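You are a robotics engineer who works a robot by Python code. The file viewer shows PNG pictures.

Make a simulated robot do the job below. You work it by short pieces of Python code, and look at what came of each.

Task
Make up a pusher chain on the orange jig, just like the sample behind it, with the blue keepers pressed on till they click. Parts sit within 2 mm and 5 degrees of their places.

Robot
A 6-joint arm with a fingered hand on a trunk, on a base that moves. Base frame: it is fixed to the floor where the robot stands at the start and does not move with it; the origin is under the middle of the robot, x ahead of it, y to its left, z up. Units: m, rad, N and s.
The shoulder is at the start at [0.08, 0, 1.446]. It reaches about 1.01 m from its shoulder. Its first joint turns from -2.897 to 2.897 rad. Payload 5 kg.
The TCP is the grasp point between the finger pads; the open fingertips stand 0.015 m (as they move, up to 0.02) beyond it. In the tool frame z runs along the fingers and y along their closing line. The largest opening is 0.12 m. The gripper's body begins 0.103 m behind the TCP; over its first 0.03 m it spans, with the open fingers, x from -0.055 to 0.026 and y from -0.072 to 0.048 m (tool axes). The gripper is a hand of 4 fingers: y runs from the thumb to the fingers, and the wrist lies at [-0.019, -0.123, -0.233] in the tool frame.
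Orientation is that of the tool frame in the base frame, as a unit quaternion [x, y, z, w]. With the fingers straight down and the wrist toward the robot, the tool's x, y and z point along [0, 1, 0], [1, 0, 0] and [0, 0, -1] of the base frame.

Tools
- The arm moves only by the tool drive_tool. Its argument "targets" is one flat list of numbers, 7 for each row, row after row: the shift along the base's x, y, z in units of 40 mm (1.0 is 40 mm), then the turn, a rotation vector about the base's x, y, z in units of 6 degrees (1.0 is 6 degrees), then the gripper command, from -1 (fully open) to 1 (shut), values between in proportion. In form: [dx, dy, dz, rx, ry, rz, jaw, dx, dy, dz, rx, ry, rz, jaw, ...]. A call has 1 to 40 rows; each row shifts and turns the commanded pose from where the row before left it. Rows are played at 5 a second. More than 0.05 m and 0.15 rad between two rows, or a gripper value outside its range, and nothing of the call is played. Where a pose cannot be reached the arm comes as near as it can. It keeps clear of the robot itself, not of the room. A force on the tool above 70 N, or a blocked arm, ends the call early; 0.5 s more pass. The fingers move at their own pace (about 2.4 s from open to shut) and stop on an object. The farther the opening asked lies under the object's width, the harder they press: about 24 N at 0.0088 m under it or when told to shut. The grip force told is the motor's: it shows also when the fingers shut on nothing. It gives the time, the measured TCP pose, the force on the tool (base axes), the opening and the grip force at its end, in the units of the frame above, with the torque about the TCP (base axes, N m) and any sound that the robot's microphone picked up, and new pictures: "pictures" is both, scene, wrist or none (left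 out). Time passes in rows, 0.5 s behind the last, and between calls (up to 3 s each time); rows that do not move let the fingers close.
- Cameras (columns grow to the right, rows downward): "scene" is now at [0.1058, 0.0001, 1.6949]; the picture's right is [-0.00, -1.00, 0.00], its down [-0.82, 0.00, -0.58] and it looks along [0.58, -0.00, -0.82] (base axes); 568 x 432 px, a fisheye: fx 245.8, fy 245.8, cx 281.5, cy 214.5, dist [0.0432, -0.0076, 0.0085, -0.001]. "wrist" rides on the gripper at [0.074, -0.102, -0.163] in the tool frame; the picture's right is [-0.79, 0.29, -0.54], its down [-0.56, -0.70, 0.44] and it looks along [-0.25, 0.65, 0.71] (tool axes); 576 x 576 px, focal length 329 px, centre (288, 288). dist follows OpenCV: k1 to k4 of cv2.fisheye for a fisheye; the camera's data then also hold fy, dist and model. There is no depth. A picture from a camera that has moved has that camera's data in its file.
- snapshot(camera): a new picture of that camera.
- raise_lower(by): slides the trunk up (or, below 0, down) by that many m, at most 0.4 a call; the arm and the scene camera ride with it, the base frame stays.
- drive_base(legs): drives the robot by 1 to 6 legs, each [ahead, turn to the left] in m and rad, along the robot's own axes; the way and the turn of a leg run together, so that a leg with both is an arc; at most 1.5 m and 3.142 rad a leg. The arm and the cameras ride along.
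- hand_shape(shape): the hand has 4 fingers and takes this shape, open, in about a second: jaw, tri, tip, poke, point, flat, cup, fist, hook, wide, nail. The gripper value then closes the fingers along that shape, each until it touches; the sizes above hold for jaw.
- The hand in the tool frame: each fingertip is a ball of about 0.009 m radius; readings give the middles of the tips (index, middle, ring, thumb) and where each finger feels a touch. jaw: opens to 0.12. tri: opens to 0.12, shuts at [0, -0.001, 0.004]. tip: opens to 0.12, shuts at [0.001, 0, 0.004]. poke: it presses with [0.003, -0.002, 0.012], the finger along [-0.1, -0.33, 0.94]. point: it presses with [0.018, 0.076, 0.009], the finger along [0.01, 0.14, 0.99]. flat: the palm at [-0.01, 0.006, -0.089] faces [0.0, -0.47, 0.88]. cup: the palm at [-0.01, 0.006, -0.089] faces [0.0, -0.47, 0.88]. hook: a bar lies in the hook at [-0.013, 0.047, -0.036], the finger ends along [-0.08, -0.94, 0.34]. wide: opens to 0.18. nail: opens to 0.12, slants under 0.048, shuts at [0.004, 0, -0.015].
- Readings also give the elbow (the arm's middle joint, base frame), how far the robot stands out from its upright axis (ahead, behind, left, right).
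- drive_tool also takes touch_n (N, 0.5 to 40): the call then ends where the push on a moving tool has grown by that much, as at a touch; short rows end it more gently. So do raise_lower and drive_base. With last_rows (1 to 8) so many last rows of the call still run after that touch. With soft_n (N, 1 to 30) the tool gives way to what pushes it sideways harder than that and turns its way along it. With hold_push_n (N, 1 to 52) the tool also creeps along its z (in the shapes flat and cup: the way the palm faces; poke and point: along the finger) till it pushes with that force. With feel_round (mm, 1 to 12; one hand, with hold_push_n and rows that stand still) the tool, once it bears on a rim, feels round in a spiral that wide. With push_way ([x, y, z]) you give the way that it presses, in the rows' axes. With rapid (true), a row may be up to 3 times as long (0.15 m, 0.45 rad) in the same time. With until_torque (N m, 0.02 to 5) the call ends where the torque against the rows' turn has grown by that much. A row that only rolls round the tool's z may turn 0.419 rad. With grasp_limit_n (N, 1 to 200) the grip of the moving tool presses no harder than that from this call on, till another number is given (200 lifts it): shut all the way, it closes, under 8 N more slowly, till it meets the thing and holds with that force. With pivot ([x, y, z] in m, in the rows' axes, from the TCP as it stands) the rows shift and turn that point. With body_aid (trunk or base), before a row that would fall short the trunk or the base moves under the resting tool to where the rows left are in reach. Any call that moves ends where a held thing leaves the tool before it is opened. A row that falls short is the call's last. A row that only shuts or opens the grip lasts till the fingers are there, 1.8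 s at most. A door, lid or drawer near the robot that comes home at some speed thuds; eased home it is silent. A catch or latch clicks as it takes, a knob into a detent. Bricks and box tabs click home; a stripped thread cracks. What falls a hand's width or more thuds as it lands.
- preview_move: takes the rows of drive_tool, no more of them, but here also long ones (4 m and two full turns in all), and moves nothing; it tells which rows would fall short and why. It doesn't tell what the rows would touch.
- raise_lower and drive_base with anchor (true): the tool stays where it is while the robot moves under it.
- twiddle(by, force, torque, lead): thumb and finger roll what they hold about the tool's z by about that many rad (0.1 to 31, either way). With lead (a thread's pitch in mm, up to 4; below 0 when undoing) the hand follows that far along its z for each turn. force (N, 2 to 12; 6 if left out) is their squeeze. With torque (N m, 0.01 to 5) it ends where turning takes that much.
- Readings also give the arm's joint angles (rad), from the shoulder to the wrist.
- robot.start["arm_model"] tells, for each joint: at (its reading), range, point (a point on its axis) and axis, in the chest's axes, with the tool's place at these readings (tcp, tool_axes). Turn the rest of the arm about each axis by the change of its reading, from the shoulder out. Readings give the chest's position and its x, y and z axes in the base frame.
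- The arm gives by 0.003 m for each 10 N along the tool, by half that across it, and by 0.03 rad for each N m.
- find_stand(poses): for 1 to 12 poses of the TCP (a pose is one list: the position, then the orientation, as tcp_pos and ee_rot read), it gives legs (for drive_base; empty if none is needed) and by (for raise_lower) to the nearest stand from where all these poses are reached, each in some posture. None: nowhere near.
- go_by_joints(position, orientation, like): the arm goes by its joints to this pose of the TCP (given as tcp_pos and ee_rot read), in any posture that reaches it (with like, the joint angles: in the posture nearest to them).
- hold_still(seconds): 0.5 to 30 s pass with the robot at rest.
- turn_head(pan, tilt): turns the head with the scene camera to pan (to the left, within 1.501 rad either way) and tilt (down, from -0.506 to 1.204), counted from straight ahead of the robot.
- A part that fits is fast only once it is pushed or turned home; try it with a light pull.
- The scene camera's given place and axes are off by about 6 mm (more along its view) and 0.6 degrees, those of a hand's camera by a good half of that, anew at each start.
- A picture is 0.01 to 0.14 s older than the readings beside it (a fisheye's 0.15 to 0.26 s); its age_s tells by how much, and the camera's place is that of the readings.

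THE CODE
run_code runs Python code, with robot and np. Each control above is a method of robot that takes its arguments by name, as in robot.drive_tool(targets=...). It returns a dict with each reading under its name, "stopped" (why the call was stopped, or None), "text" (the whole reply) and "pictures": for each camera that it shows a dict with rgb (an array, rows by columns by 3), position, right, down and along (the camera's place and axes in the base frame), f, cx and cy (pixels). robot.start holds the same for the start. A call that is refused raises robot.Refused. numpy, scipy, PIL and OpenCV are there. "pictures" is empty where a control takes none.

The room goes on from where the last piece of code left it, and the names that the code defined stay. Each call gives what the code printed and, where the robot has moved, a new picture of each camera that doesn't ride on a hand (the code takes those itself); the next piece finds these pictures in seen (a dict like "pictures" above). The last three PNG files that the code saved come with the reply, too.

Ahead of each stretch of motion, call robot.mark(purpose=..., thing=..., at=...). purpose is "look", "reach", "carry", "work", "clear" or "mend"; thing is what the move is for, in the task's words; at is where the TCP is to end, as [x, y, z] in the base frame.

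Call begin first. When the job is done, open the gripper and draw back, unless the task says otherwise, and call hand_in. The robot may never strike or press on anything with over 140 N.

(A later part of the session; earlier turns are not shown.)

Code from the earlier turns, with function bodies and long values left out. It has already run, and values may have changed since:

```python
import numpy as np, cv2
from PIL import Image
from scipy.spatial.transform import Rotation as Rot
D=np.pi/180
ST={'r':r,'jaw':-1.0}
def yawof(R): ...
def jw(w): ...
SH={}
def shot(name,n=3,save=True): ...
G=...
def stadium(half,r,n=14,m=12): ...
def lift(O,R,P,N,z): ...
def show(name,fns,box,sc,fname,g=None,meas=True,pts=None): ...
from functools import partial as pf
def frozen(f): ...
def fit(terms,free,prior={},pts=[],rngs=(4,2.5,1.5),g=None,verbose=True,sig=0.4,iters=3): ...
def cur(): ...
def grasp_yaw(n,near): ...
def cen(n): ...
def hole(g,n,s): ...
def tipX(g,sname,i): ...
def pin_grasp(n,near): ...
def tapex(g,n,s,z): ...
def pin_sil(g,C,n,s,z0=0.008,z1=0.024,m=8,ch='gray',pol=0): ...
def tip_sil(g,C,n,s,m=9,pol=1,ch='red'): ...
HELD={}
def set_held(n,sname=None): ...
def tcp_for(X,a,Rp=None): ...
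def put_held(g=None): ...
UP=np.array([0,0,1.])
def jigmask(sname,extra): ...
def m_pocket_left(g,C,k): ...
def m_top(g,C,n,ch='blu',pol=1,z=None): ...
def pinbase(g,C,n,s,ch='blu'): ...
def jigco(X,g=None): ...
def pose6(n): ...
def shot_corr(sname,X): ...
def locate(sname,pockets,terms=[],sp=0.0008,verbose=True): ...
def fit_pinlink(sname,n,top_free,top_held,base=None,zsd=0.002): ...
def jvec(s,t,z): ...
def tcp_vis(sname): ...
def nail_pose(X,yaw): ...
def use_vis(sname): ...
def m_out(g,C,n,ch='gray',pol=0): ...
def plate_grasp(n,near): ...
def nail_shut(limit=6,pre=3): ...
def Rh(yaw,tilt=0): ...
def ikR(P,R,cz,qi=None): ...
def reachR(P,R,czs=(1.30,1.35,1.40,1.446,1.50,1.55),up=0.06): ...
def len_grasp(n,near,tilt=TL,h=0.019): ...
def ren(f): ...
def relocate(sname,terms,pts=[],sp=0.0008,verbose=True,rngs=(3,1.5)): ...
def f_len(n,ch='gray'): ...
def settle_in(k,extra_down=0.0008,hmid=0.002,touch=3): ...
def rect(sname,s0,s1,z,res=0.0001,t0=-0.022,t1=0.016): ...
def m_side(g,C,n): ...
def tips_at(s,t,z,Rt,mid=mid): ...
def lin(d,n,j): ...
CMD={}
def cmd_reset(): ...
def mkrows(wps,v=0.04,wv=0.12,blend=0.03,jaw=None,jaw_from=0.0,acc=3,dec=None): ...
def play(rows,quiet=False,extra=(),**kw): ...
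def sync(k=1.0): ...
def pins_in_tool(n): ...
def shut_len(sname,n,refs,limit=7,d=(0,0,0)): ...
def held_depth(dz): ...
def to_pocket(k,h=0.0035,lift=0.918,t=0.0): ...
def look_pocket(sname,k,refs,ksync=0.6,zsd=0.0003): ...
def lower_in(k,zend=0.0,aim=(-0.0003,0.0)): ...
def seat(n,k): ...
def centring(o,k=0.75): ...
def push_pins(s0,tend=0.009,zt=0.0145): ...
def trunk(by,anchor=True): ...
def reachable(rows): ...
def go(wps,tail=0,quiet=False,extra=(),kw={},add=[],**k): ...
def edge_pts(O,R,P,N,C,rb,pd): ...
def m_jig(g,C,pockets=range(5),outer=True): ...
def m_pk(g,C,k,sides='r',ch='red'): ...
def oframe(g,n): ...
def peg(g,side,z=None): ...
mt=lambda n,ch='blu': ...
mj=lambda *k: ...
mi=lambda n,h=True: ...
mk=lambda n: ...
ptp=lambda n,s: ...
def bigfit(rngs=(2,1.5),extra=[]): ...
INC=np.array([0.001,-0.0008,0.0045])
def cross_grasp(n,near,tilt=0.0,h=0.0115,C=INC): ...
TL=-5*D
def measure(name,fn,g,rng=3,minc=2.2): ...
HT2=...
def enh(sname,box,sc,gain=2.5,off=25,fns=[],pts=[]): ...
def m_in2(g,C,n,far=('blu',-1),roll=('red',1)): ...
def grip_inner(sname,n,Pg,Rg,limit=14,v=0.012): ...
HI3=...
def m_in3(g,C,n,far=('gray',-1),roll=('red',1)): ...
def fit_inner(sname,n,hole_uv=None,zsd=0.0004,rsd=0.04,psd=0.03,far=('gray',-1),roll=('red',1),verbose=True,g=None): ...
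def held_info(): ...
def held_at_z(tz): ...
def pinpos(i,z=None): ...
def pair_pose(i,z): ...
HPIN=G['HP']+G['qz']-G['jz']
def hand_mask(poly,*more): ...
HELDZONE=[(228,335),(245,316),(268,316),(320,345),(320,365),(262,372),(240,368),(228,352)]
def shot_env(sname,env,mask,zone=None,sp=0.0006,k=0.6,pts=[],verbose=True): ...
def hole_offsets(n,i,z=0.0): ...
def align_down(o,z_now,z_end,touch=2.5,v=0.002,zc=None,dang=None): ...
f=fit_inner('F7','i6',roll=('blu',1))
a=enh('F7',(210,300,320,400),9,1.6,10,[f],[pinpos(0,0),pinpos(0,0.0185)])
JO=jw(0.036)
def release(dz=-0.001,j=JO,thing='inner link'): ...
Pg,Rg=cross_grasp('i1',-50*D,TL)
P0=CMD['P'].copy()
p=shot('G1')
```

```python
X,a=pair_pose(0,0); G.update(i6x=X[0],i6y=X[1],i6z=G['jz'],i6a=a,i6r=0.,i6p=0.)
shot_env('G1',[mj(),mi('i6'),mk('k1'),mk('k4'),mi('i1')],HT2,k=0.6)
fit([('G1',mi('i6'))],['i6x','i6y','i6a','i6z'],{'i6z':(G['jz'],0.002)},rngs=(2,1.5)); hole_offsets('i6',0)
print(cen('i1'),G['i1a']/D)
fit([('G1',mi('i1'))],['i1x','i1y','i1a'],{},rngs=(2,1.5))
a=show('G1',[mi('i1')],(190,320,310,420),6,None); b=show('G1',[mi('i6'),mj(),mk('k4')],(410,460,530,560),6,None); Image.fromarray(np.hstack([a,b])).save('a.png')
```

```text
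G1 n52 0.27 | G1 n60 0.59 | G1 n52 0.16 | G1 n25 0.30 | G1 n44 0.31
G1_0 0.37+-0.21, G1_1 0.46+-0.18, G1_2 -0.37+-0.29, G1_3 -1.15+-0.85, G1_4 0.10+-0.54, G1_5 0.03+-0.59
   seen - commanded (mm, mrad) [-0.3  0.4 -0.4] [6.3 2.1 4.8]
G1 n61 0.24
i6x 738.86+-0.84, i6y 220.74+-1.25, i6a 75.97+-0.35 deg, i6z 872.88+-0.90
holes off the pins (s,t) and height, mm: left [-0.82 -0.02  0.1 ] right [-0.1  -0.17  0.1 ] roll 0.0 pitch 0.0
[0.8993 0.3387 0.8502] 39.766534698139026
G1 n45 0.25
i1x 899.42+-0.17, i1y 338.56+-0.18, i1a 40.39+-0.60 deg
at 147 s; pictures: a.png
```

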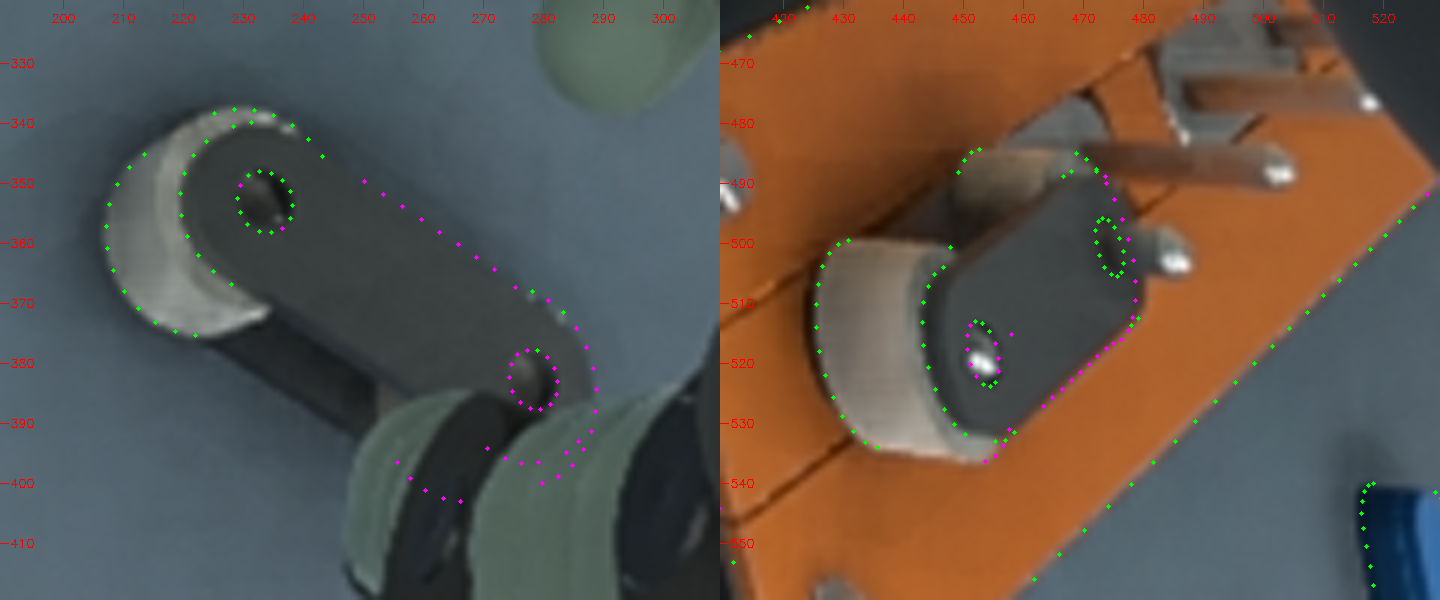

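```python
Pg,Rg=cross_grasp('i1',-50*D,TL)
grip_inner('G2','i1',Pg,Rg); SH['G2']['mask']=HI3
shot_env('G2',[mj(),mi('i6'),mk('k1'),mk('k4')],HI3,HELDZONE,k=0.6)
G['i1z']=G['zb']+0.0035
f=fit_inner('G2','i1',None,zsd=0.001); set_held('i1'); held_info()
a=enh('G2',(210,300,320,400),9,2,10,[f]); Image.fromarray(a).save('a.png')
```

```text
t 149.7 tcp [0.8995 0.3378 0.8665] yaw -49.54 z_t [-0.067 -0.059] F [0.6, -0.6, 2.1] w 0.0118 gf 14.7 stop: None
    fingertips: [[0.002, 0.0107, 0.0044], [-0.0113, -0.0046, -0.0592], [-0.0327, -0.008, -0.0695], [0.0007, -0.0147, 0.0029]]
    touch: [[0.0037, 0.0092, 0.0039], -, -, [0.0003, -0.01, 0.0005]]
G2 n34 0.26 | G2 n54 0.31 | G2 n44 0.13 | G2 n18 0.10
G2_0 0.32+-0.34, G2_1 0.44+-0.32, G2_2 -0.47+-0.31, G2_3 0.52+-0.92, G2_4 -0.32+-0.54, G2_5 -0.24+-0.86
   seen - commanded (mm, mrad) [ 0.3  0.8 -0.4] [-1.9  0.2  1. ]
G2 n68 0.30
i1x 899.00+-0.37, i1y 340.59+-0.61, i1z 854.10+-0.80, i1a 43.63+-0.82 deg, i1r 0.87+-1.03 deg, i1p -0.21+-0.89 deg
held: t [ 1.9 -2.2 11.7] mid-height point [ 1.  -2.1  2.7] turn [ 0.8  5.3 -3.2]
at 150 s; pictures: scene, a.png
```

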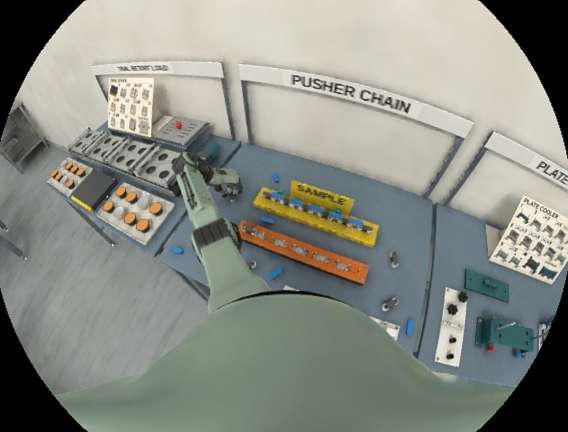

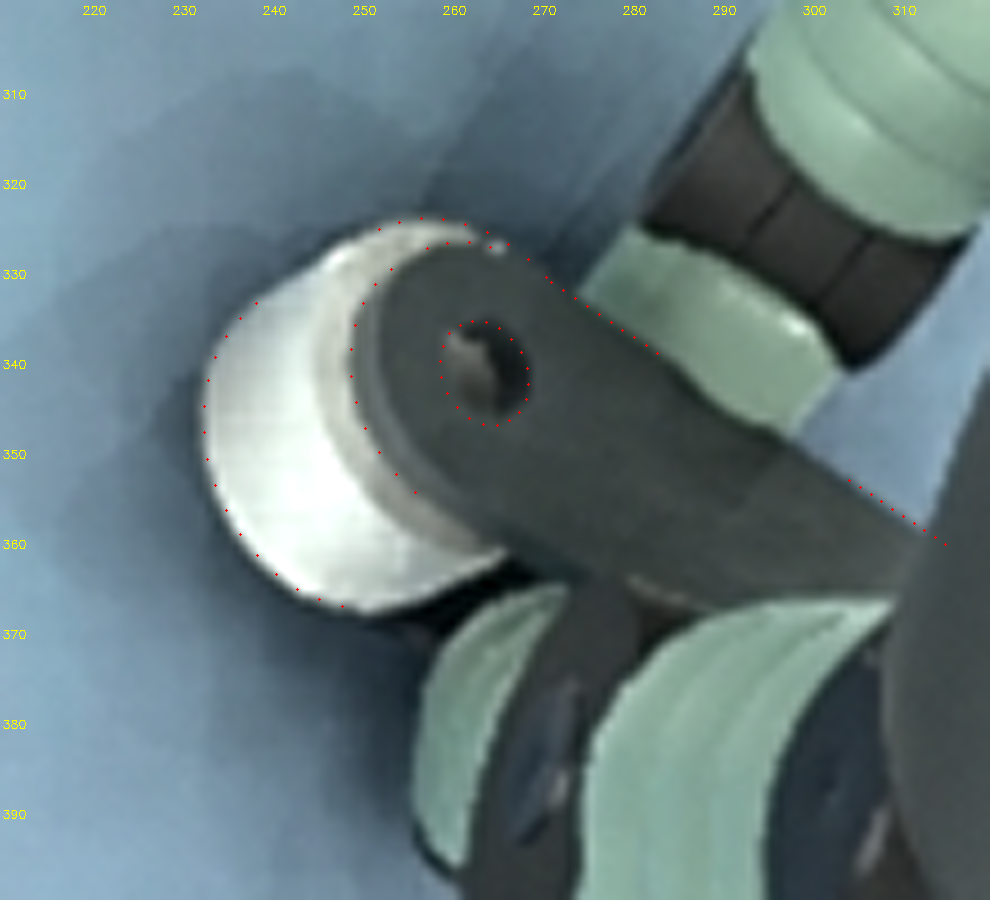

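```python
held_at_z(0.0122); HELD['t'][1]=0.0
def carry_inner(n,slot,sname,env,zh=0.033,zt=0.935,v=0.03,mid=None):
    X,a=pair_pose(2*slot,zh); Pt,Rt=tcp_for(X,a); P0=CMD['P'].copy()
    robot.mark(purpose='carry',thing='inner link',at=[float(x) for x in Pt-(zh-0.004)*UP])
    d=(Pt-P0)*[1,1,0]; u=d/np.linalg.norm(d)
    wps=[(P0+0.025*UP,None),(np.r_[(P0+0.03*u)[:2],zt],None)]+(mid or [])+[(np.r_[(Pt-0.015*u)[:2],zt],Rt),(Pt,Rt)]
    r=go(wps,v=v,wv=0.11,blend=0.02,dec=5,tail=2,extra=('fingertips',))
    return look_inner(n,slot,sname,env)
def look_inner(n,slot,sname,env,k=0.6):
    p=shot(sname); p['mask']=HI3
    shot_env(sname,env,HI3,HELDZONE,k=k)
    put_held(); f=fit_inner(sname,n,roll=('blu',1)); f=fit_inner(sname,n,roll=('blu',1),verbose=False); set_held(n); held_info(); o=hole_offsets(n,2*slot)
    a=enh(sname,(200,300,320,400),9,1.6,10,[f],[pinpos(2*slot,0.001),pinpos(2*slot,HPIN)]); Image.fromarray(a).save('a.png')
    return o
o=carry_inner('i1',1,'G3',[mj(),mi('i6'),mt('q3'),mt('q4'),mk('k1'),mk('k2')])
```

```text
t 153.2 tcp [0.7182 0.1463 0.918 ] yaw -18.30 z_t [-0.014 -0.095] F [-0.2, -0.3, -0.3] w 0.0103 gf 13.9 stop: None
    mean force: [-0.21, 0.11, -0.44]
    fingertips: [[0.002, 0.0107, 0.0044], [-0.011, -0.003, -0.0693], [-0.033, -0.0046, -0.0778], [0.0017, -0.0149, 0.0032]]
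    touch: [[0.0024, 0.008, 0.0014], -, -, [0.0027, -0.0087, 0.0]]
G3 n119 0.30 | G3 n68 0.47 | G3 n45 0.44 | G3 n45 0.29 | G3 n51 0.20 | G3 n52 0.38
G3_0 -0.46+-0.15, G3_1 -0.22+-0.17, G3_2 -1.00+-0.26, G3_3 0.11+-0.72, G3_4 -0.36+-0.61, G3_5 1.79+-0.41
   seen - commanded (mm, mrad) [-0.6 -0.4 -1.1] [-3.   1.1 -1.3]
G3 n62 0.25
i1x 717.28+-0.37, i1y 148.15+-0.37, i1z 904.78+-0.39, i1a 72.14+-0.81 deg, i1r -0.33+-1.12 deg, i1p -0.65+-0.86 deg
held: t [ 2.8 -1.6 11.9] mid-height point [ 1.9 -1.5  3. ] turn [ 0.5  6.3 -0.4]
holes off the pins (s,t) and height, mm: left [ 0.48  1.04 32.36] right [ 0.89  2.91 31.77] roll -0.5 pitch -0.9
at 153 s; pictures: scene, w.png, a.png
```

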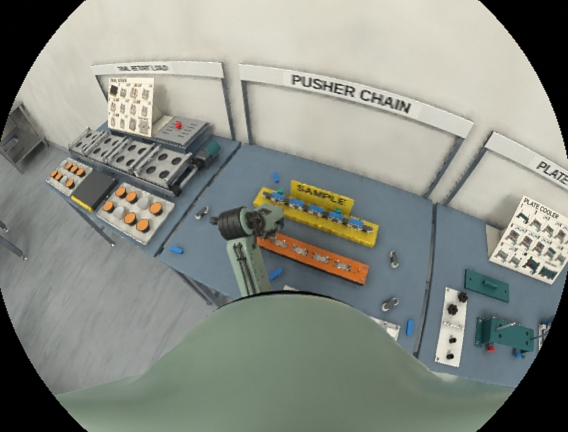

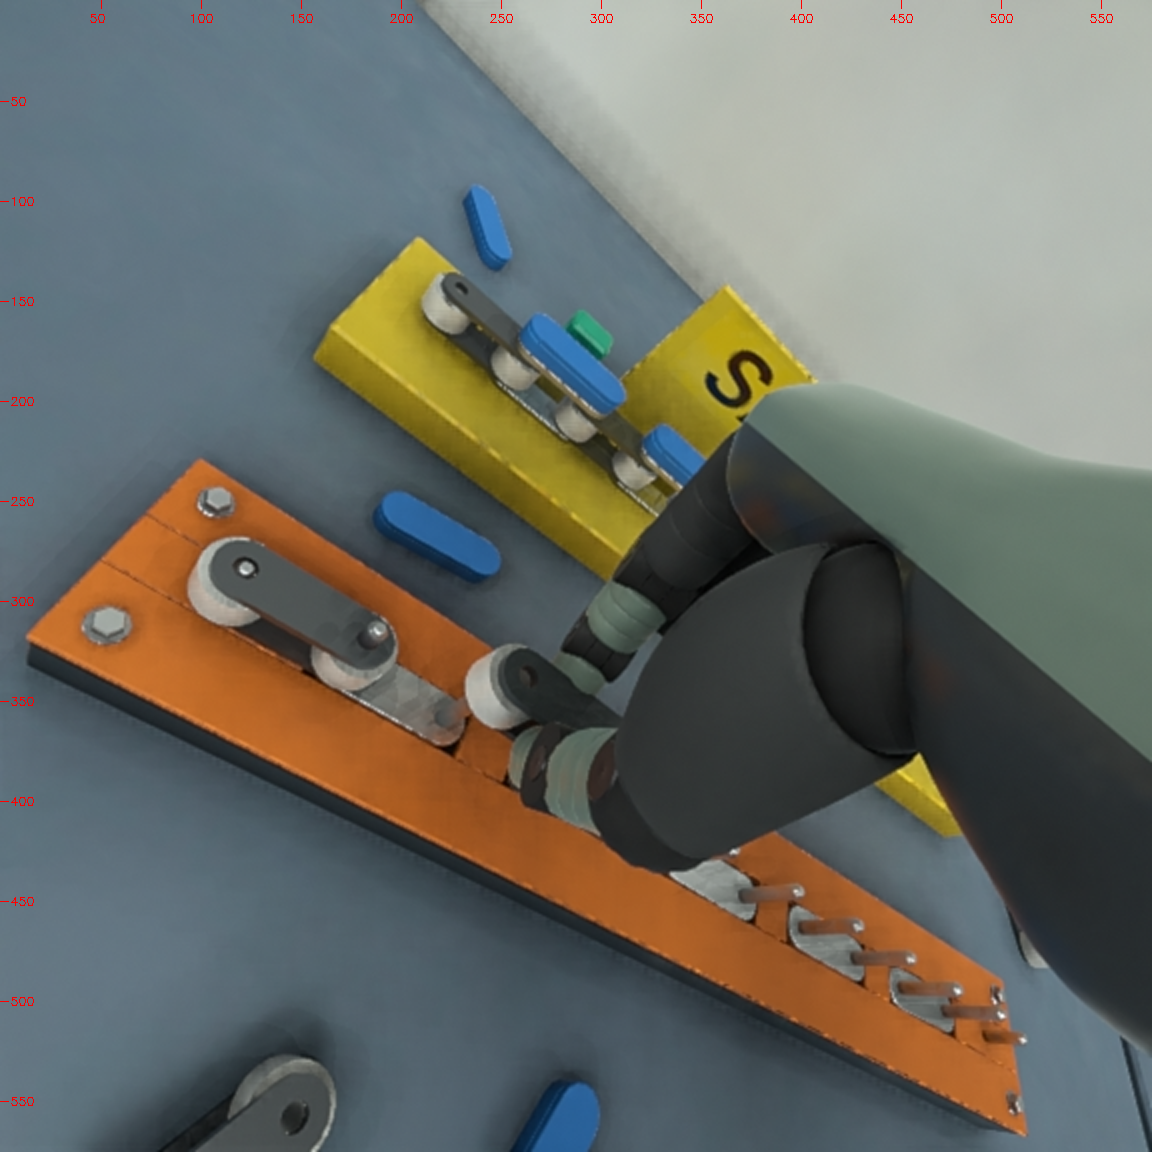

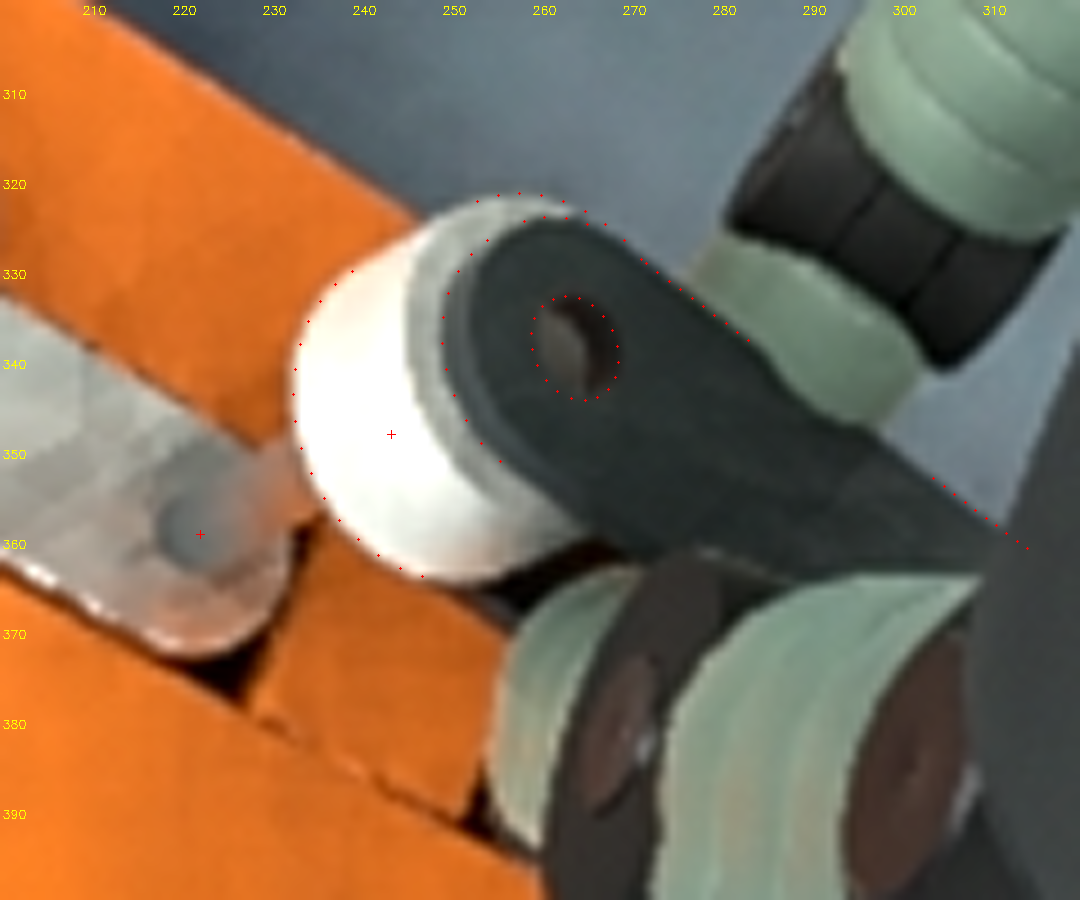

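```python
print(jigco(cen('q0'))*1e3,G['q0a']/D,[ (jigco(cen('q%d'%k))*1e3).round(2) for k in range(5)], G['qz'])
def m_rend(g,C,n,sgn=-1,lim=0.0):
    O,R=oframe(g,n); P,N=stadium(g['pitch']/2,g['W']/2); k=frozen(lambda:P[:,0]*sgn>lim)
    return [lift(O,R,P[k],N[k],g['T']-0.0003)+('blu',1)]
fq=pf(m_rend,n='q0')
fit([('G3',fq)],['q0x','q0y','q0a'],{'q0a':(G['ja'],0.01),'q0x':(G['q0x'],0.001),'q0y':(G['q0y'],0.001)},rngs=(2,1.5)); print(jigco(cen('q0'))*1e3)
o=hole_offsets('i1',2)
a=enh('G3',(150,300,270,400),9,1.3,10,[fq,mj(0)],[pinpos(2,0.0),pinpos(1,HPIN)]); Image.fromarray(a).save('a.png')
```

```text
[152.0962  -0.2735 -22.574 ] 74.58868246588455 [array([152.1 ,  -0.27, -22.57]), array([ 75.54,  -0.35, -22.57]), array([  0.25,  -0.05, -22.57]), array([-76.88,  -0.65, -22.57]), array([-152.45,   -0.1 ,  -22.57])] 0.8704508714119196
G3 n25 0.20
q0x 728.99+-0.17, q0y 184.41+-0.24, q0a 75.05+-0.52 deg
[152.4431  -0.13   -22.574 ]
holes off the pins (s,t) and height, mm: left [ 0.13  1.05 32.36] right [ 0.89  2.91 31.77] roll -0.5 pitch -0.9
at 153 s; pictures: a.png
```

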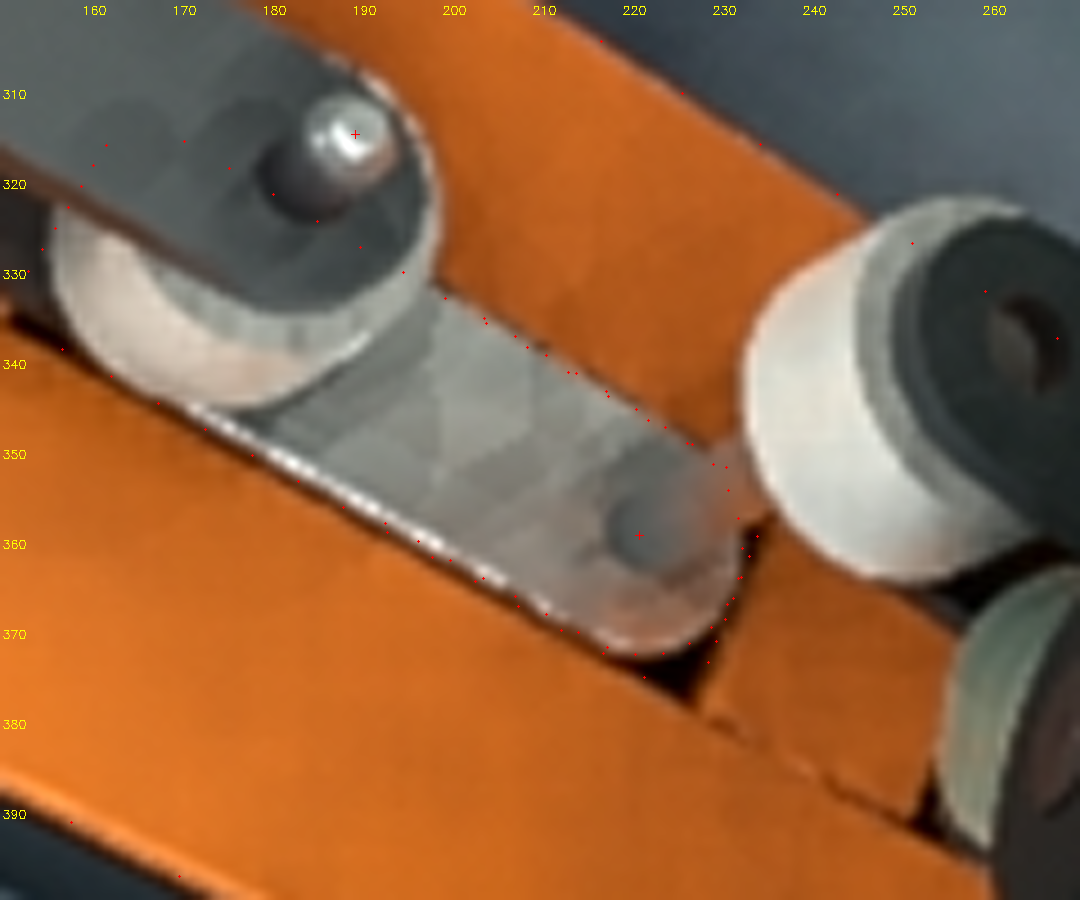

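```python
r=align_down(o,0.032,0.022,touch=3.0,v=0.002,zc=0.0305)
ENV=[mj(),mi('i6'),mt('q3'),mt('q4'),mk('k1'),mk('k2')]
o=look_inner('i1',1,'G4',ENV,k=0.3)
```

```text
t 155.2 tcp [0.7203 0.1457 0.9068] yaw -15.55 z_t [-0.011 -0.097] F [-1.0, 1.1, -0.3] w 0.0103 gf 13.6 stop: None
    fingertips: [[0.002, 0.0107, 0.0044], [-0.011, -0.003, -0.0693], [-0.033, -0.0046, -0.0778], [0.0006, -0.0156, 0.0033]]
    touch: [[0.0019, 0.0083, 0.001], -, -, [0.0009, -0.0088, 0.0]]
G4 n114 0.32 | G4 n67 0.63 | G4 n47 0.41 | G4 n47 0.27 | G4 n51 0.25 | G4 n51 0.43
G4_0 -0.74+-0.15, G4_1 -0.61+-0.16, G4_2 -0.63+-0.25, G4_3 -0.37+-0.69, G4_4 -0.40+-0.60, G4_5 -0.30+-0.42
   seen - commanded (mm, mrad) [-0.4 -0.2 -0.7] [-3.3  1.7 -3.7]
G4 n60 0.21
i1x 718.64+-0.37, i1y 146.79+-0.37, i1z 894.23+-0.39, i1a 76.37+-0.78 deg, i1r -0.41+-1.13 deg, i1p -0.88+-0.88 deg
held: t [ 2.6 -1.6 11.8] mid-height point [ 1.6 -1.5  2.8] turn [ 0.4  6.5 -1.9]
holes off the pins (s,t) and height, mm: left [-0.89  0.78 21.81] right [-0.17 -0.08 21.22] roll -0.4 pitch -0.9
at 155 s; pictures: scene, w.png, a.png
```

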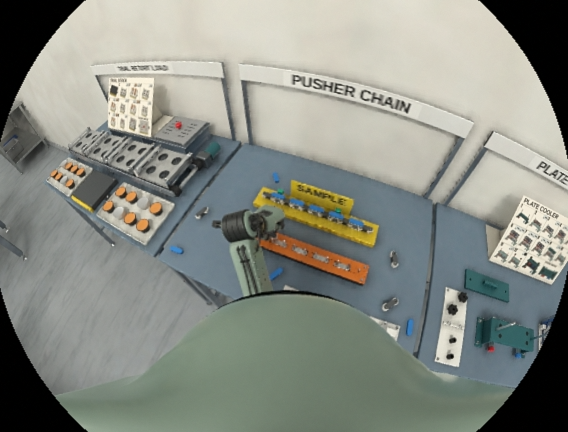

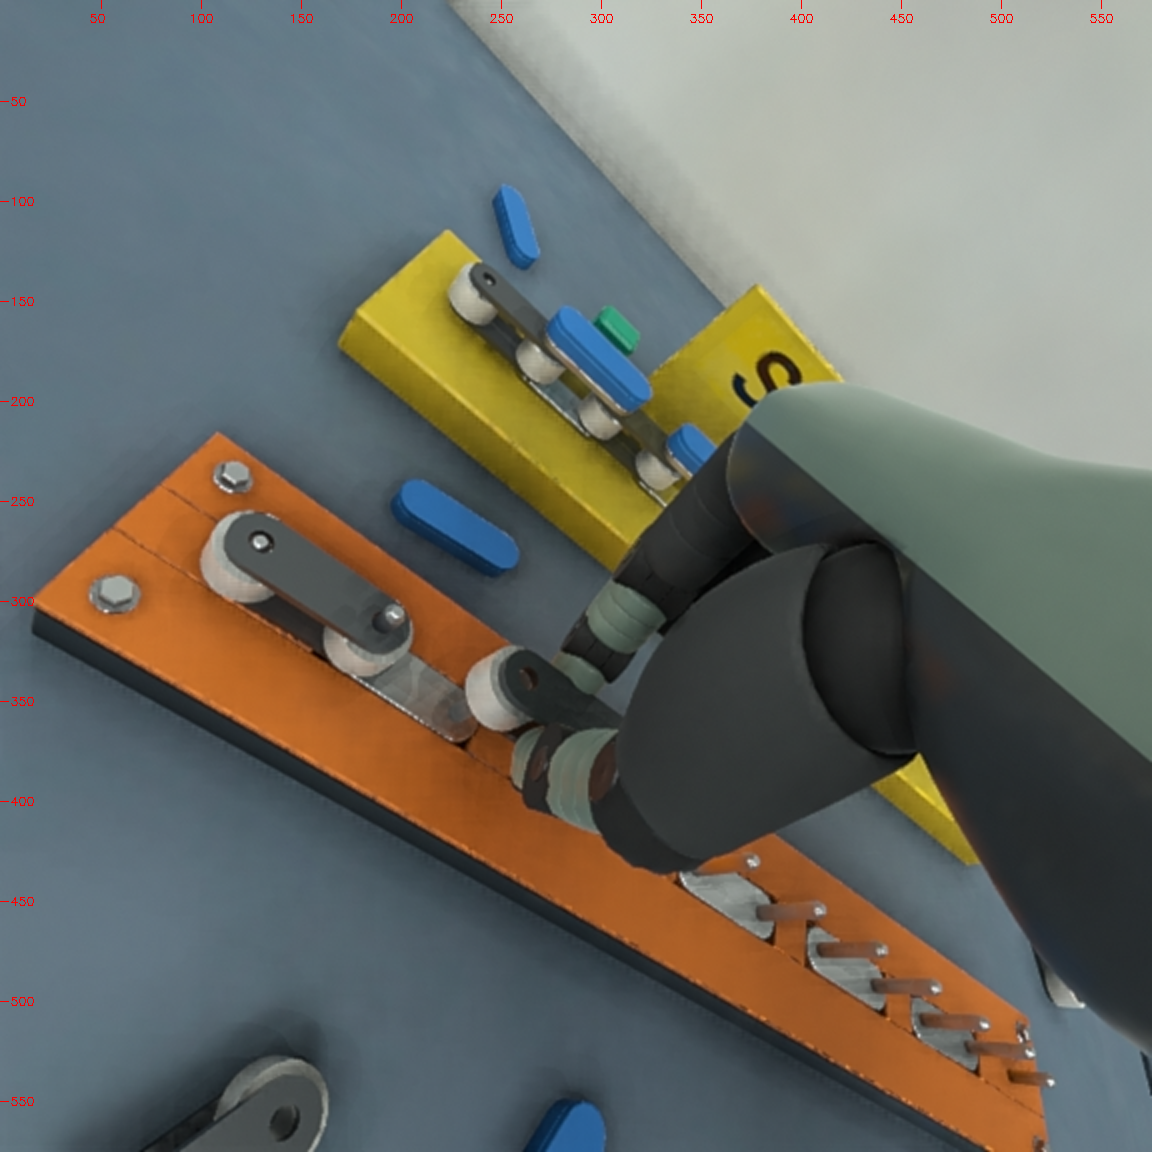

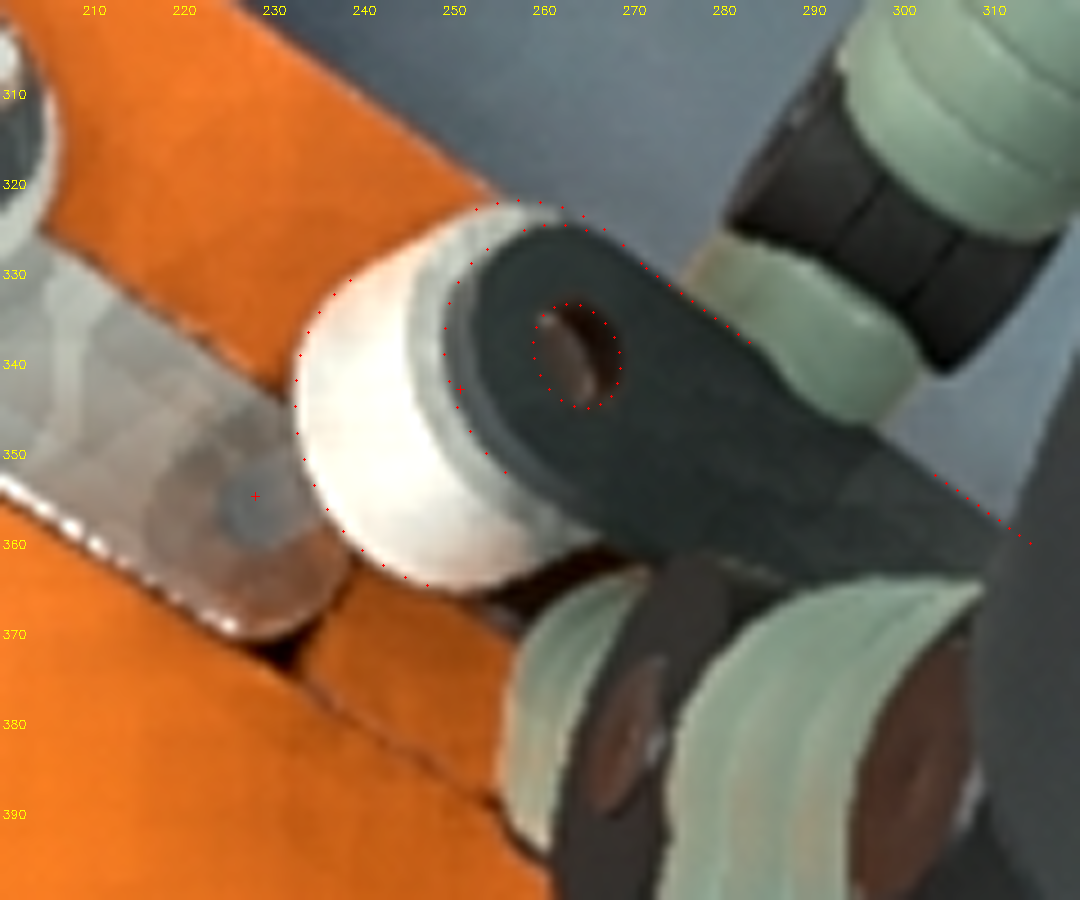

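```python
def finish_inner(n,slot,o,z_end=0.0055,k=0.5):
    z=o[:,2].mean(); m=o.mean(0)
    r=go([(CMD['P']+jvec(-k*m[0],-k*m[1],0)+(z_end-z)*UP,None)],v=0.004,acc=1,kw=dict(touch_n=4.0))
    put_held(); zz=G[n+'z']-G['jz']; print('link height',zz)
    if zz>0.012: return False
    release(0); X,a=pair_pose(2*slot,0); G.update({n+'x':X[0],n+'y':X[1],n+'z':G['jz'],n+'a':a,n+'r':0.,n+'p':0.}); return True
if finish_inner('i1',1,o):
    Pg,Rg=cross_grasp('i2',57*D,TL); print(Pg,yawof(Rg)/D,reachR(Pg,Rg))
    P0=CMD['P'].copy()
    robot.mark(purpose='reach',thing='inner link',at=[float(x) for x in Pg])
    r=go([(P0+0.042*UP,None),(Pg+0.065*UP+0.25*(P0-Pg)*[1,1,0],Rg),(Pg+0.032*UP,Rg)],v=0.035,wv=0.12,blend=0.02,dec=5,tail=2)
    p=shot('H1'); p['mask']=HT2
```

```text
t 156.7 tcp [0.7193 0.1454 0.8896] yaw -15.65 z_t [-0.012 -0.096] F [-1.1, 2.4, -0.2] w 0.0103 gf 14.6 stop: None
    touch: [[0.0017, 0.0079, 0.0015], -, -, [0.0003, -0.0089, -0.0002]]
link height 0.004827031276858129
t 158.4 tcp [0.7192 0.1437 0.8902] yaw -15.60 z_t [-0.012 -0.096] F [0.5, -0.3, -0.6] w 0.0372 gf 0.0 stop: None
    mean force: [0.35, 0.82, -0.11]
[0.8026 0.4334 0.8663] 56.47500386930841  1.30: 0.39 1.35: 0.51 1.40: 0.63 1.45: 0.75 1.50: 0.90 1.55: 0.90
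t 162.5 tcp [0.8007 0.4322 0.8991] yaw 56.25 z_t [ 0.067 -0.049] F [-0.3, 0.1, 0.2] w 0.0372 gf 0.1 stop: None
    mean force: [0.22, -0.11, 0.09]
at 163 s; pictures: scene, w.png
```

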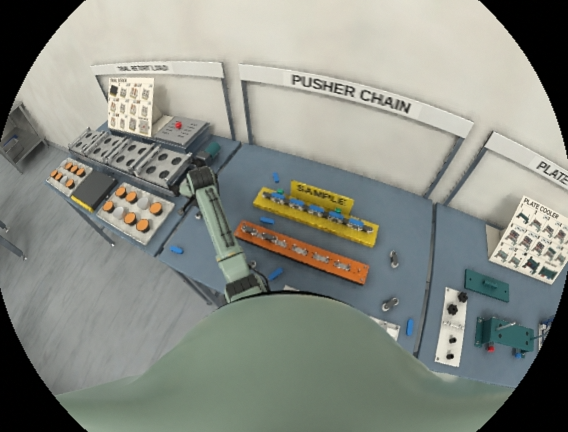

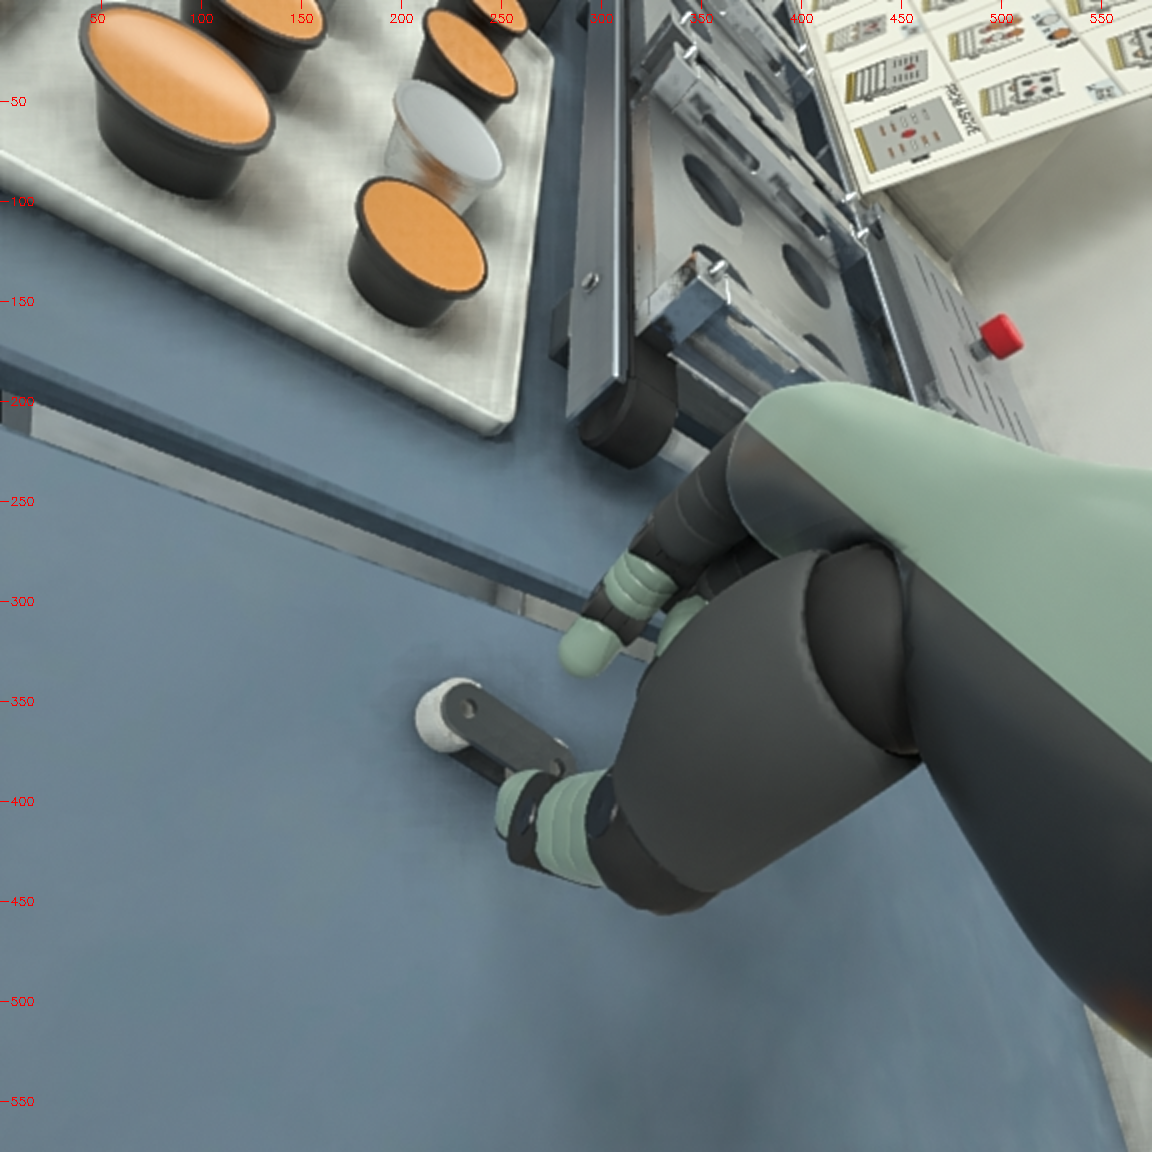

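```python
def pick_inner(n,near,s1,s2,tilt=TL,env=None):
    old=cen(n).copy(); sync(0.5)
    fit([(s1,mi(n))],[n+'x',n+'y',n+'a'],{},rngs=(5,3,2,1.5)); print('moved',(cen(n)-old)*1e3)
    a=show(s1,[mi(n)],(190,320,310,420),6,None)
    Image.fromarray(a).save('b.png')
    assert np.linalg.norm(cen(n)-old)<0.005
    Pg,Rg=cross_grasp(n,near,tilt)
    grip_inner(s2,n,Pg,Rg); SH[s2]['mask']=HI3; sync(0.5)
    G[n+'z']=G['zb']+0.0035
    f=fit_inner(s2,n,None,zsd=0.001); f=fit_inner(s2,n,None,zsd=0.001,verbose=False); set_held(n); held_info()
    b=enh(s2,(210,300,320,400),6,2,10,[f]); Image.fromarray(np.hstack([a,b])).save('b.png')
pick_inner('i2',57*D,'H1','H2')
```

```text
seen - commanded (mm, mrad) [-1.9 -1.2  0.8] [-0.6  5.  -4. ]
H1 n39 0.24
i2x 800.94+-0.16, i2y 432.40+-0.16, i2a 146.36+-0.51 deg
moved [-0.6916 -0.6309  0.    ]
t 165.7 tcp [0.8017 0.4326 0.8663] yaw 56.32 z_t [ 0.069 -0.051] F [0.5, -0.4, -1.4] w 0.0105 gf 13.7 stop: None
    fingertips: [[0.0018, 0.0108, 0.0037], [-0.0108, -0.0033, -0.0617], [-0.0329, -0.0074, -0.0715], [0.0004, -0.0138, 0.0024]]
    touch: [[0.0022, 0.008, 0.0008], -, -, [0.0001, -0.0096, -0.0002]]
   seen - commanded (mm, mrad) [-0.2 -0.1 -0. ] [-2.3  3.8 -0.9]
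H2 n60 0.23
i2x 800.83+-0.57, i2y 431.73+-0.45, i2z 854.26+-0.83, i2a 151.44+-0.82 deg, i2r 0.72+-1.11 deg, i2p -0.64+-0.92 deg
held: t [ 1.3 -1.4 11.6] mid-height point [ 0.5 -1.3  2.6] turn [ 0.4  5.6 -5.2]
at 166 s; pictures: scene, b.png
```

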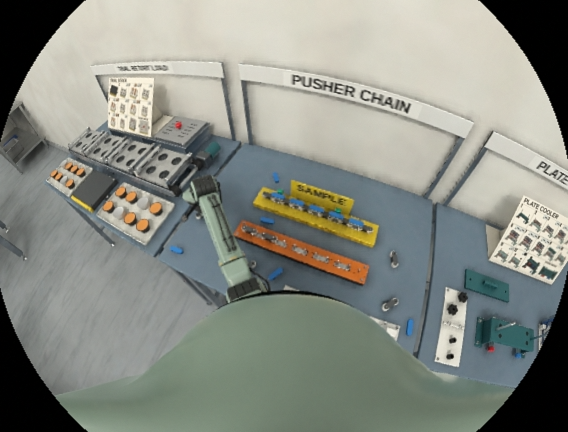

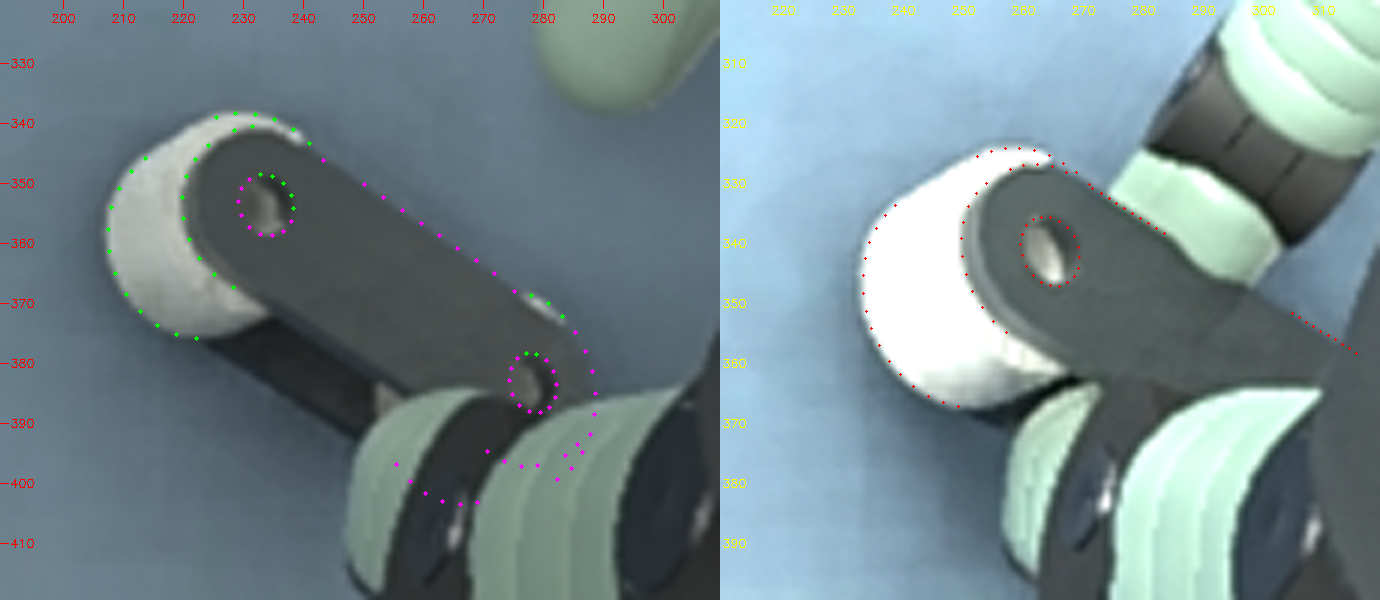

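```python
def held_yaw(deg):
    v=Rot.from_matrix(HELD['R']@np.diag([1,-1,-1])).as_rotvec(); v[2]=deg*D; HELD['R']=Rot.from_rotvec(v).as_matrix()@np.diag([1,-1,-1])
held_at_z(0.0119); held_yaw(-3); held_info()
ENV=[mj(),mi('i6'),mi('i1'),mt('q4'),mk('k1'),mk('k2')]
o=carry_inner('i2',2,'H3',ENV,v=0.035)
```

```text
held: t [ 1.2 -1.2 11.9] mid-height point [ 0.3 -1.2  2.9] turn [ 0.4  5.6 -3. ]
t 170.0 tcp [0.7013 0.0721 0.9172] yaw -17.90 z_t [-0.023 -0.096] F [-1.1, -0.2, -0.7] w 0.0105 gf 13.9 stop: None
    mean force: [0.22, -0.39, -0.48]
    fingertips: [[0.0018, 0.0108, 0.0037], [-0.0113, -0.002, -0.0691], [-0.0326, -0.0047, -0.078], [0.0004, -0.0138, 0.0024]]
    touch: [[0.0019, 0.0083, 0.0009], -, -, [0.0008, -0.0091, -0.0005]]
H3 n98 0.19 | H3 n37 0.39 | H3 n62 1.04 | H3 n45 0.34 | H3 n51 0.22 | H3 n49 0.40
H3_0 0.13+-0.13, H3_1 0.58+-0.19, H3_2 -0.18+-0.23, H3_3 -1.88+-0.74, H3_4 -1.06+-0.62, H3_5 -0.10+-0.39
   seen - commanded (mm, mrad) [ 0.7 -0.8 -0.4] [-3.1  1.   3.1]
H3 n61 0.19
i2x 700.58+-0.37, i2y 73.23+-0.38, i2z 905.42+-0.38, i2a 75.58+-0.80 deg, i2r -0.14+-1.11 deg, i2p -0.27+-0.89 deg
held: t [ 1.7 -1.4 11.7] mid-height point [ 0.8 -1.3  2.7] turn [ 0.1  6.2 -3.5]
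holes off the pins (s,t) and height, mm: left [ 0.33 -0.57 32.85] right [-0.57 -1.05 32.59] roll -0.2 pitch -0.4
at 170 s; pictures: scene, w.png, a.png
```

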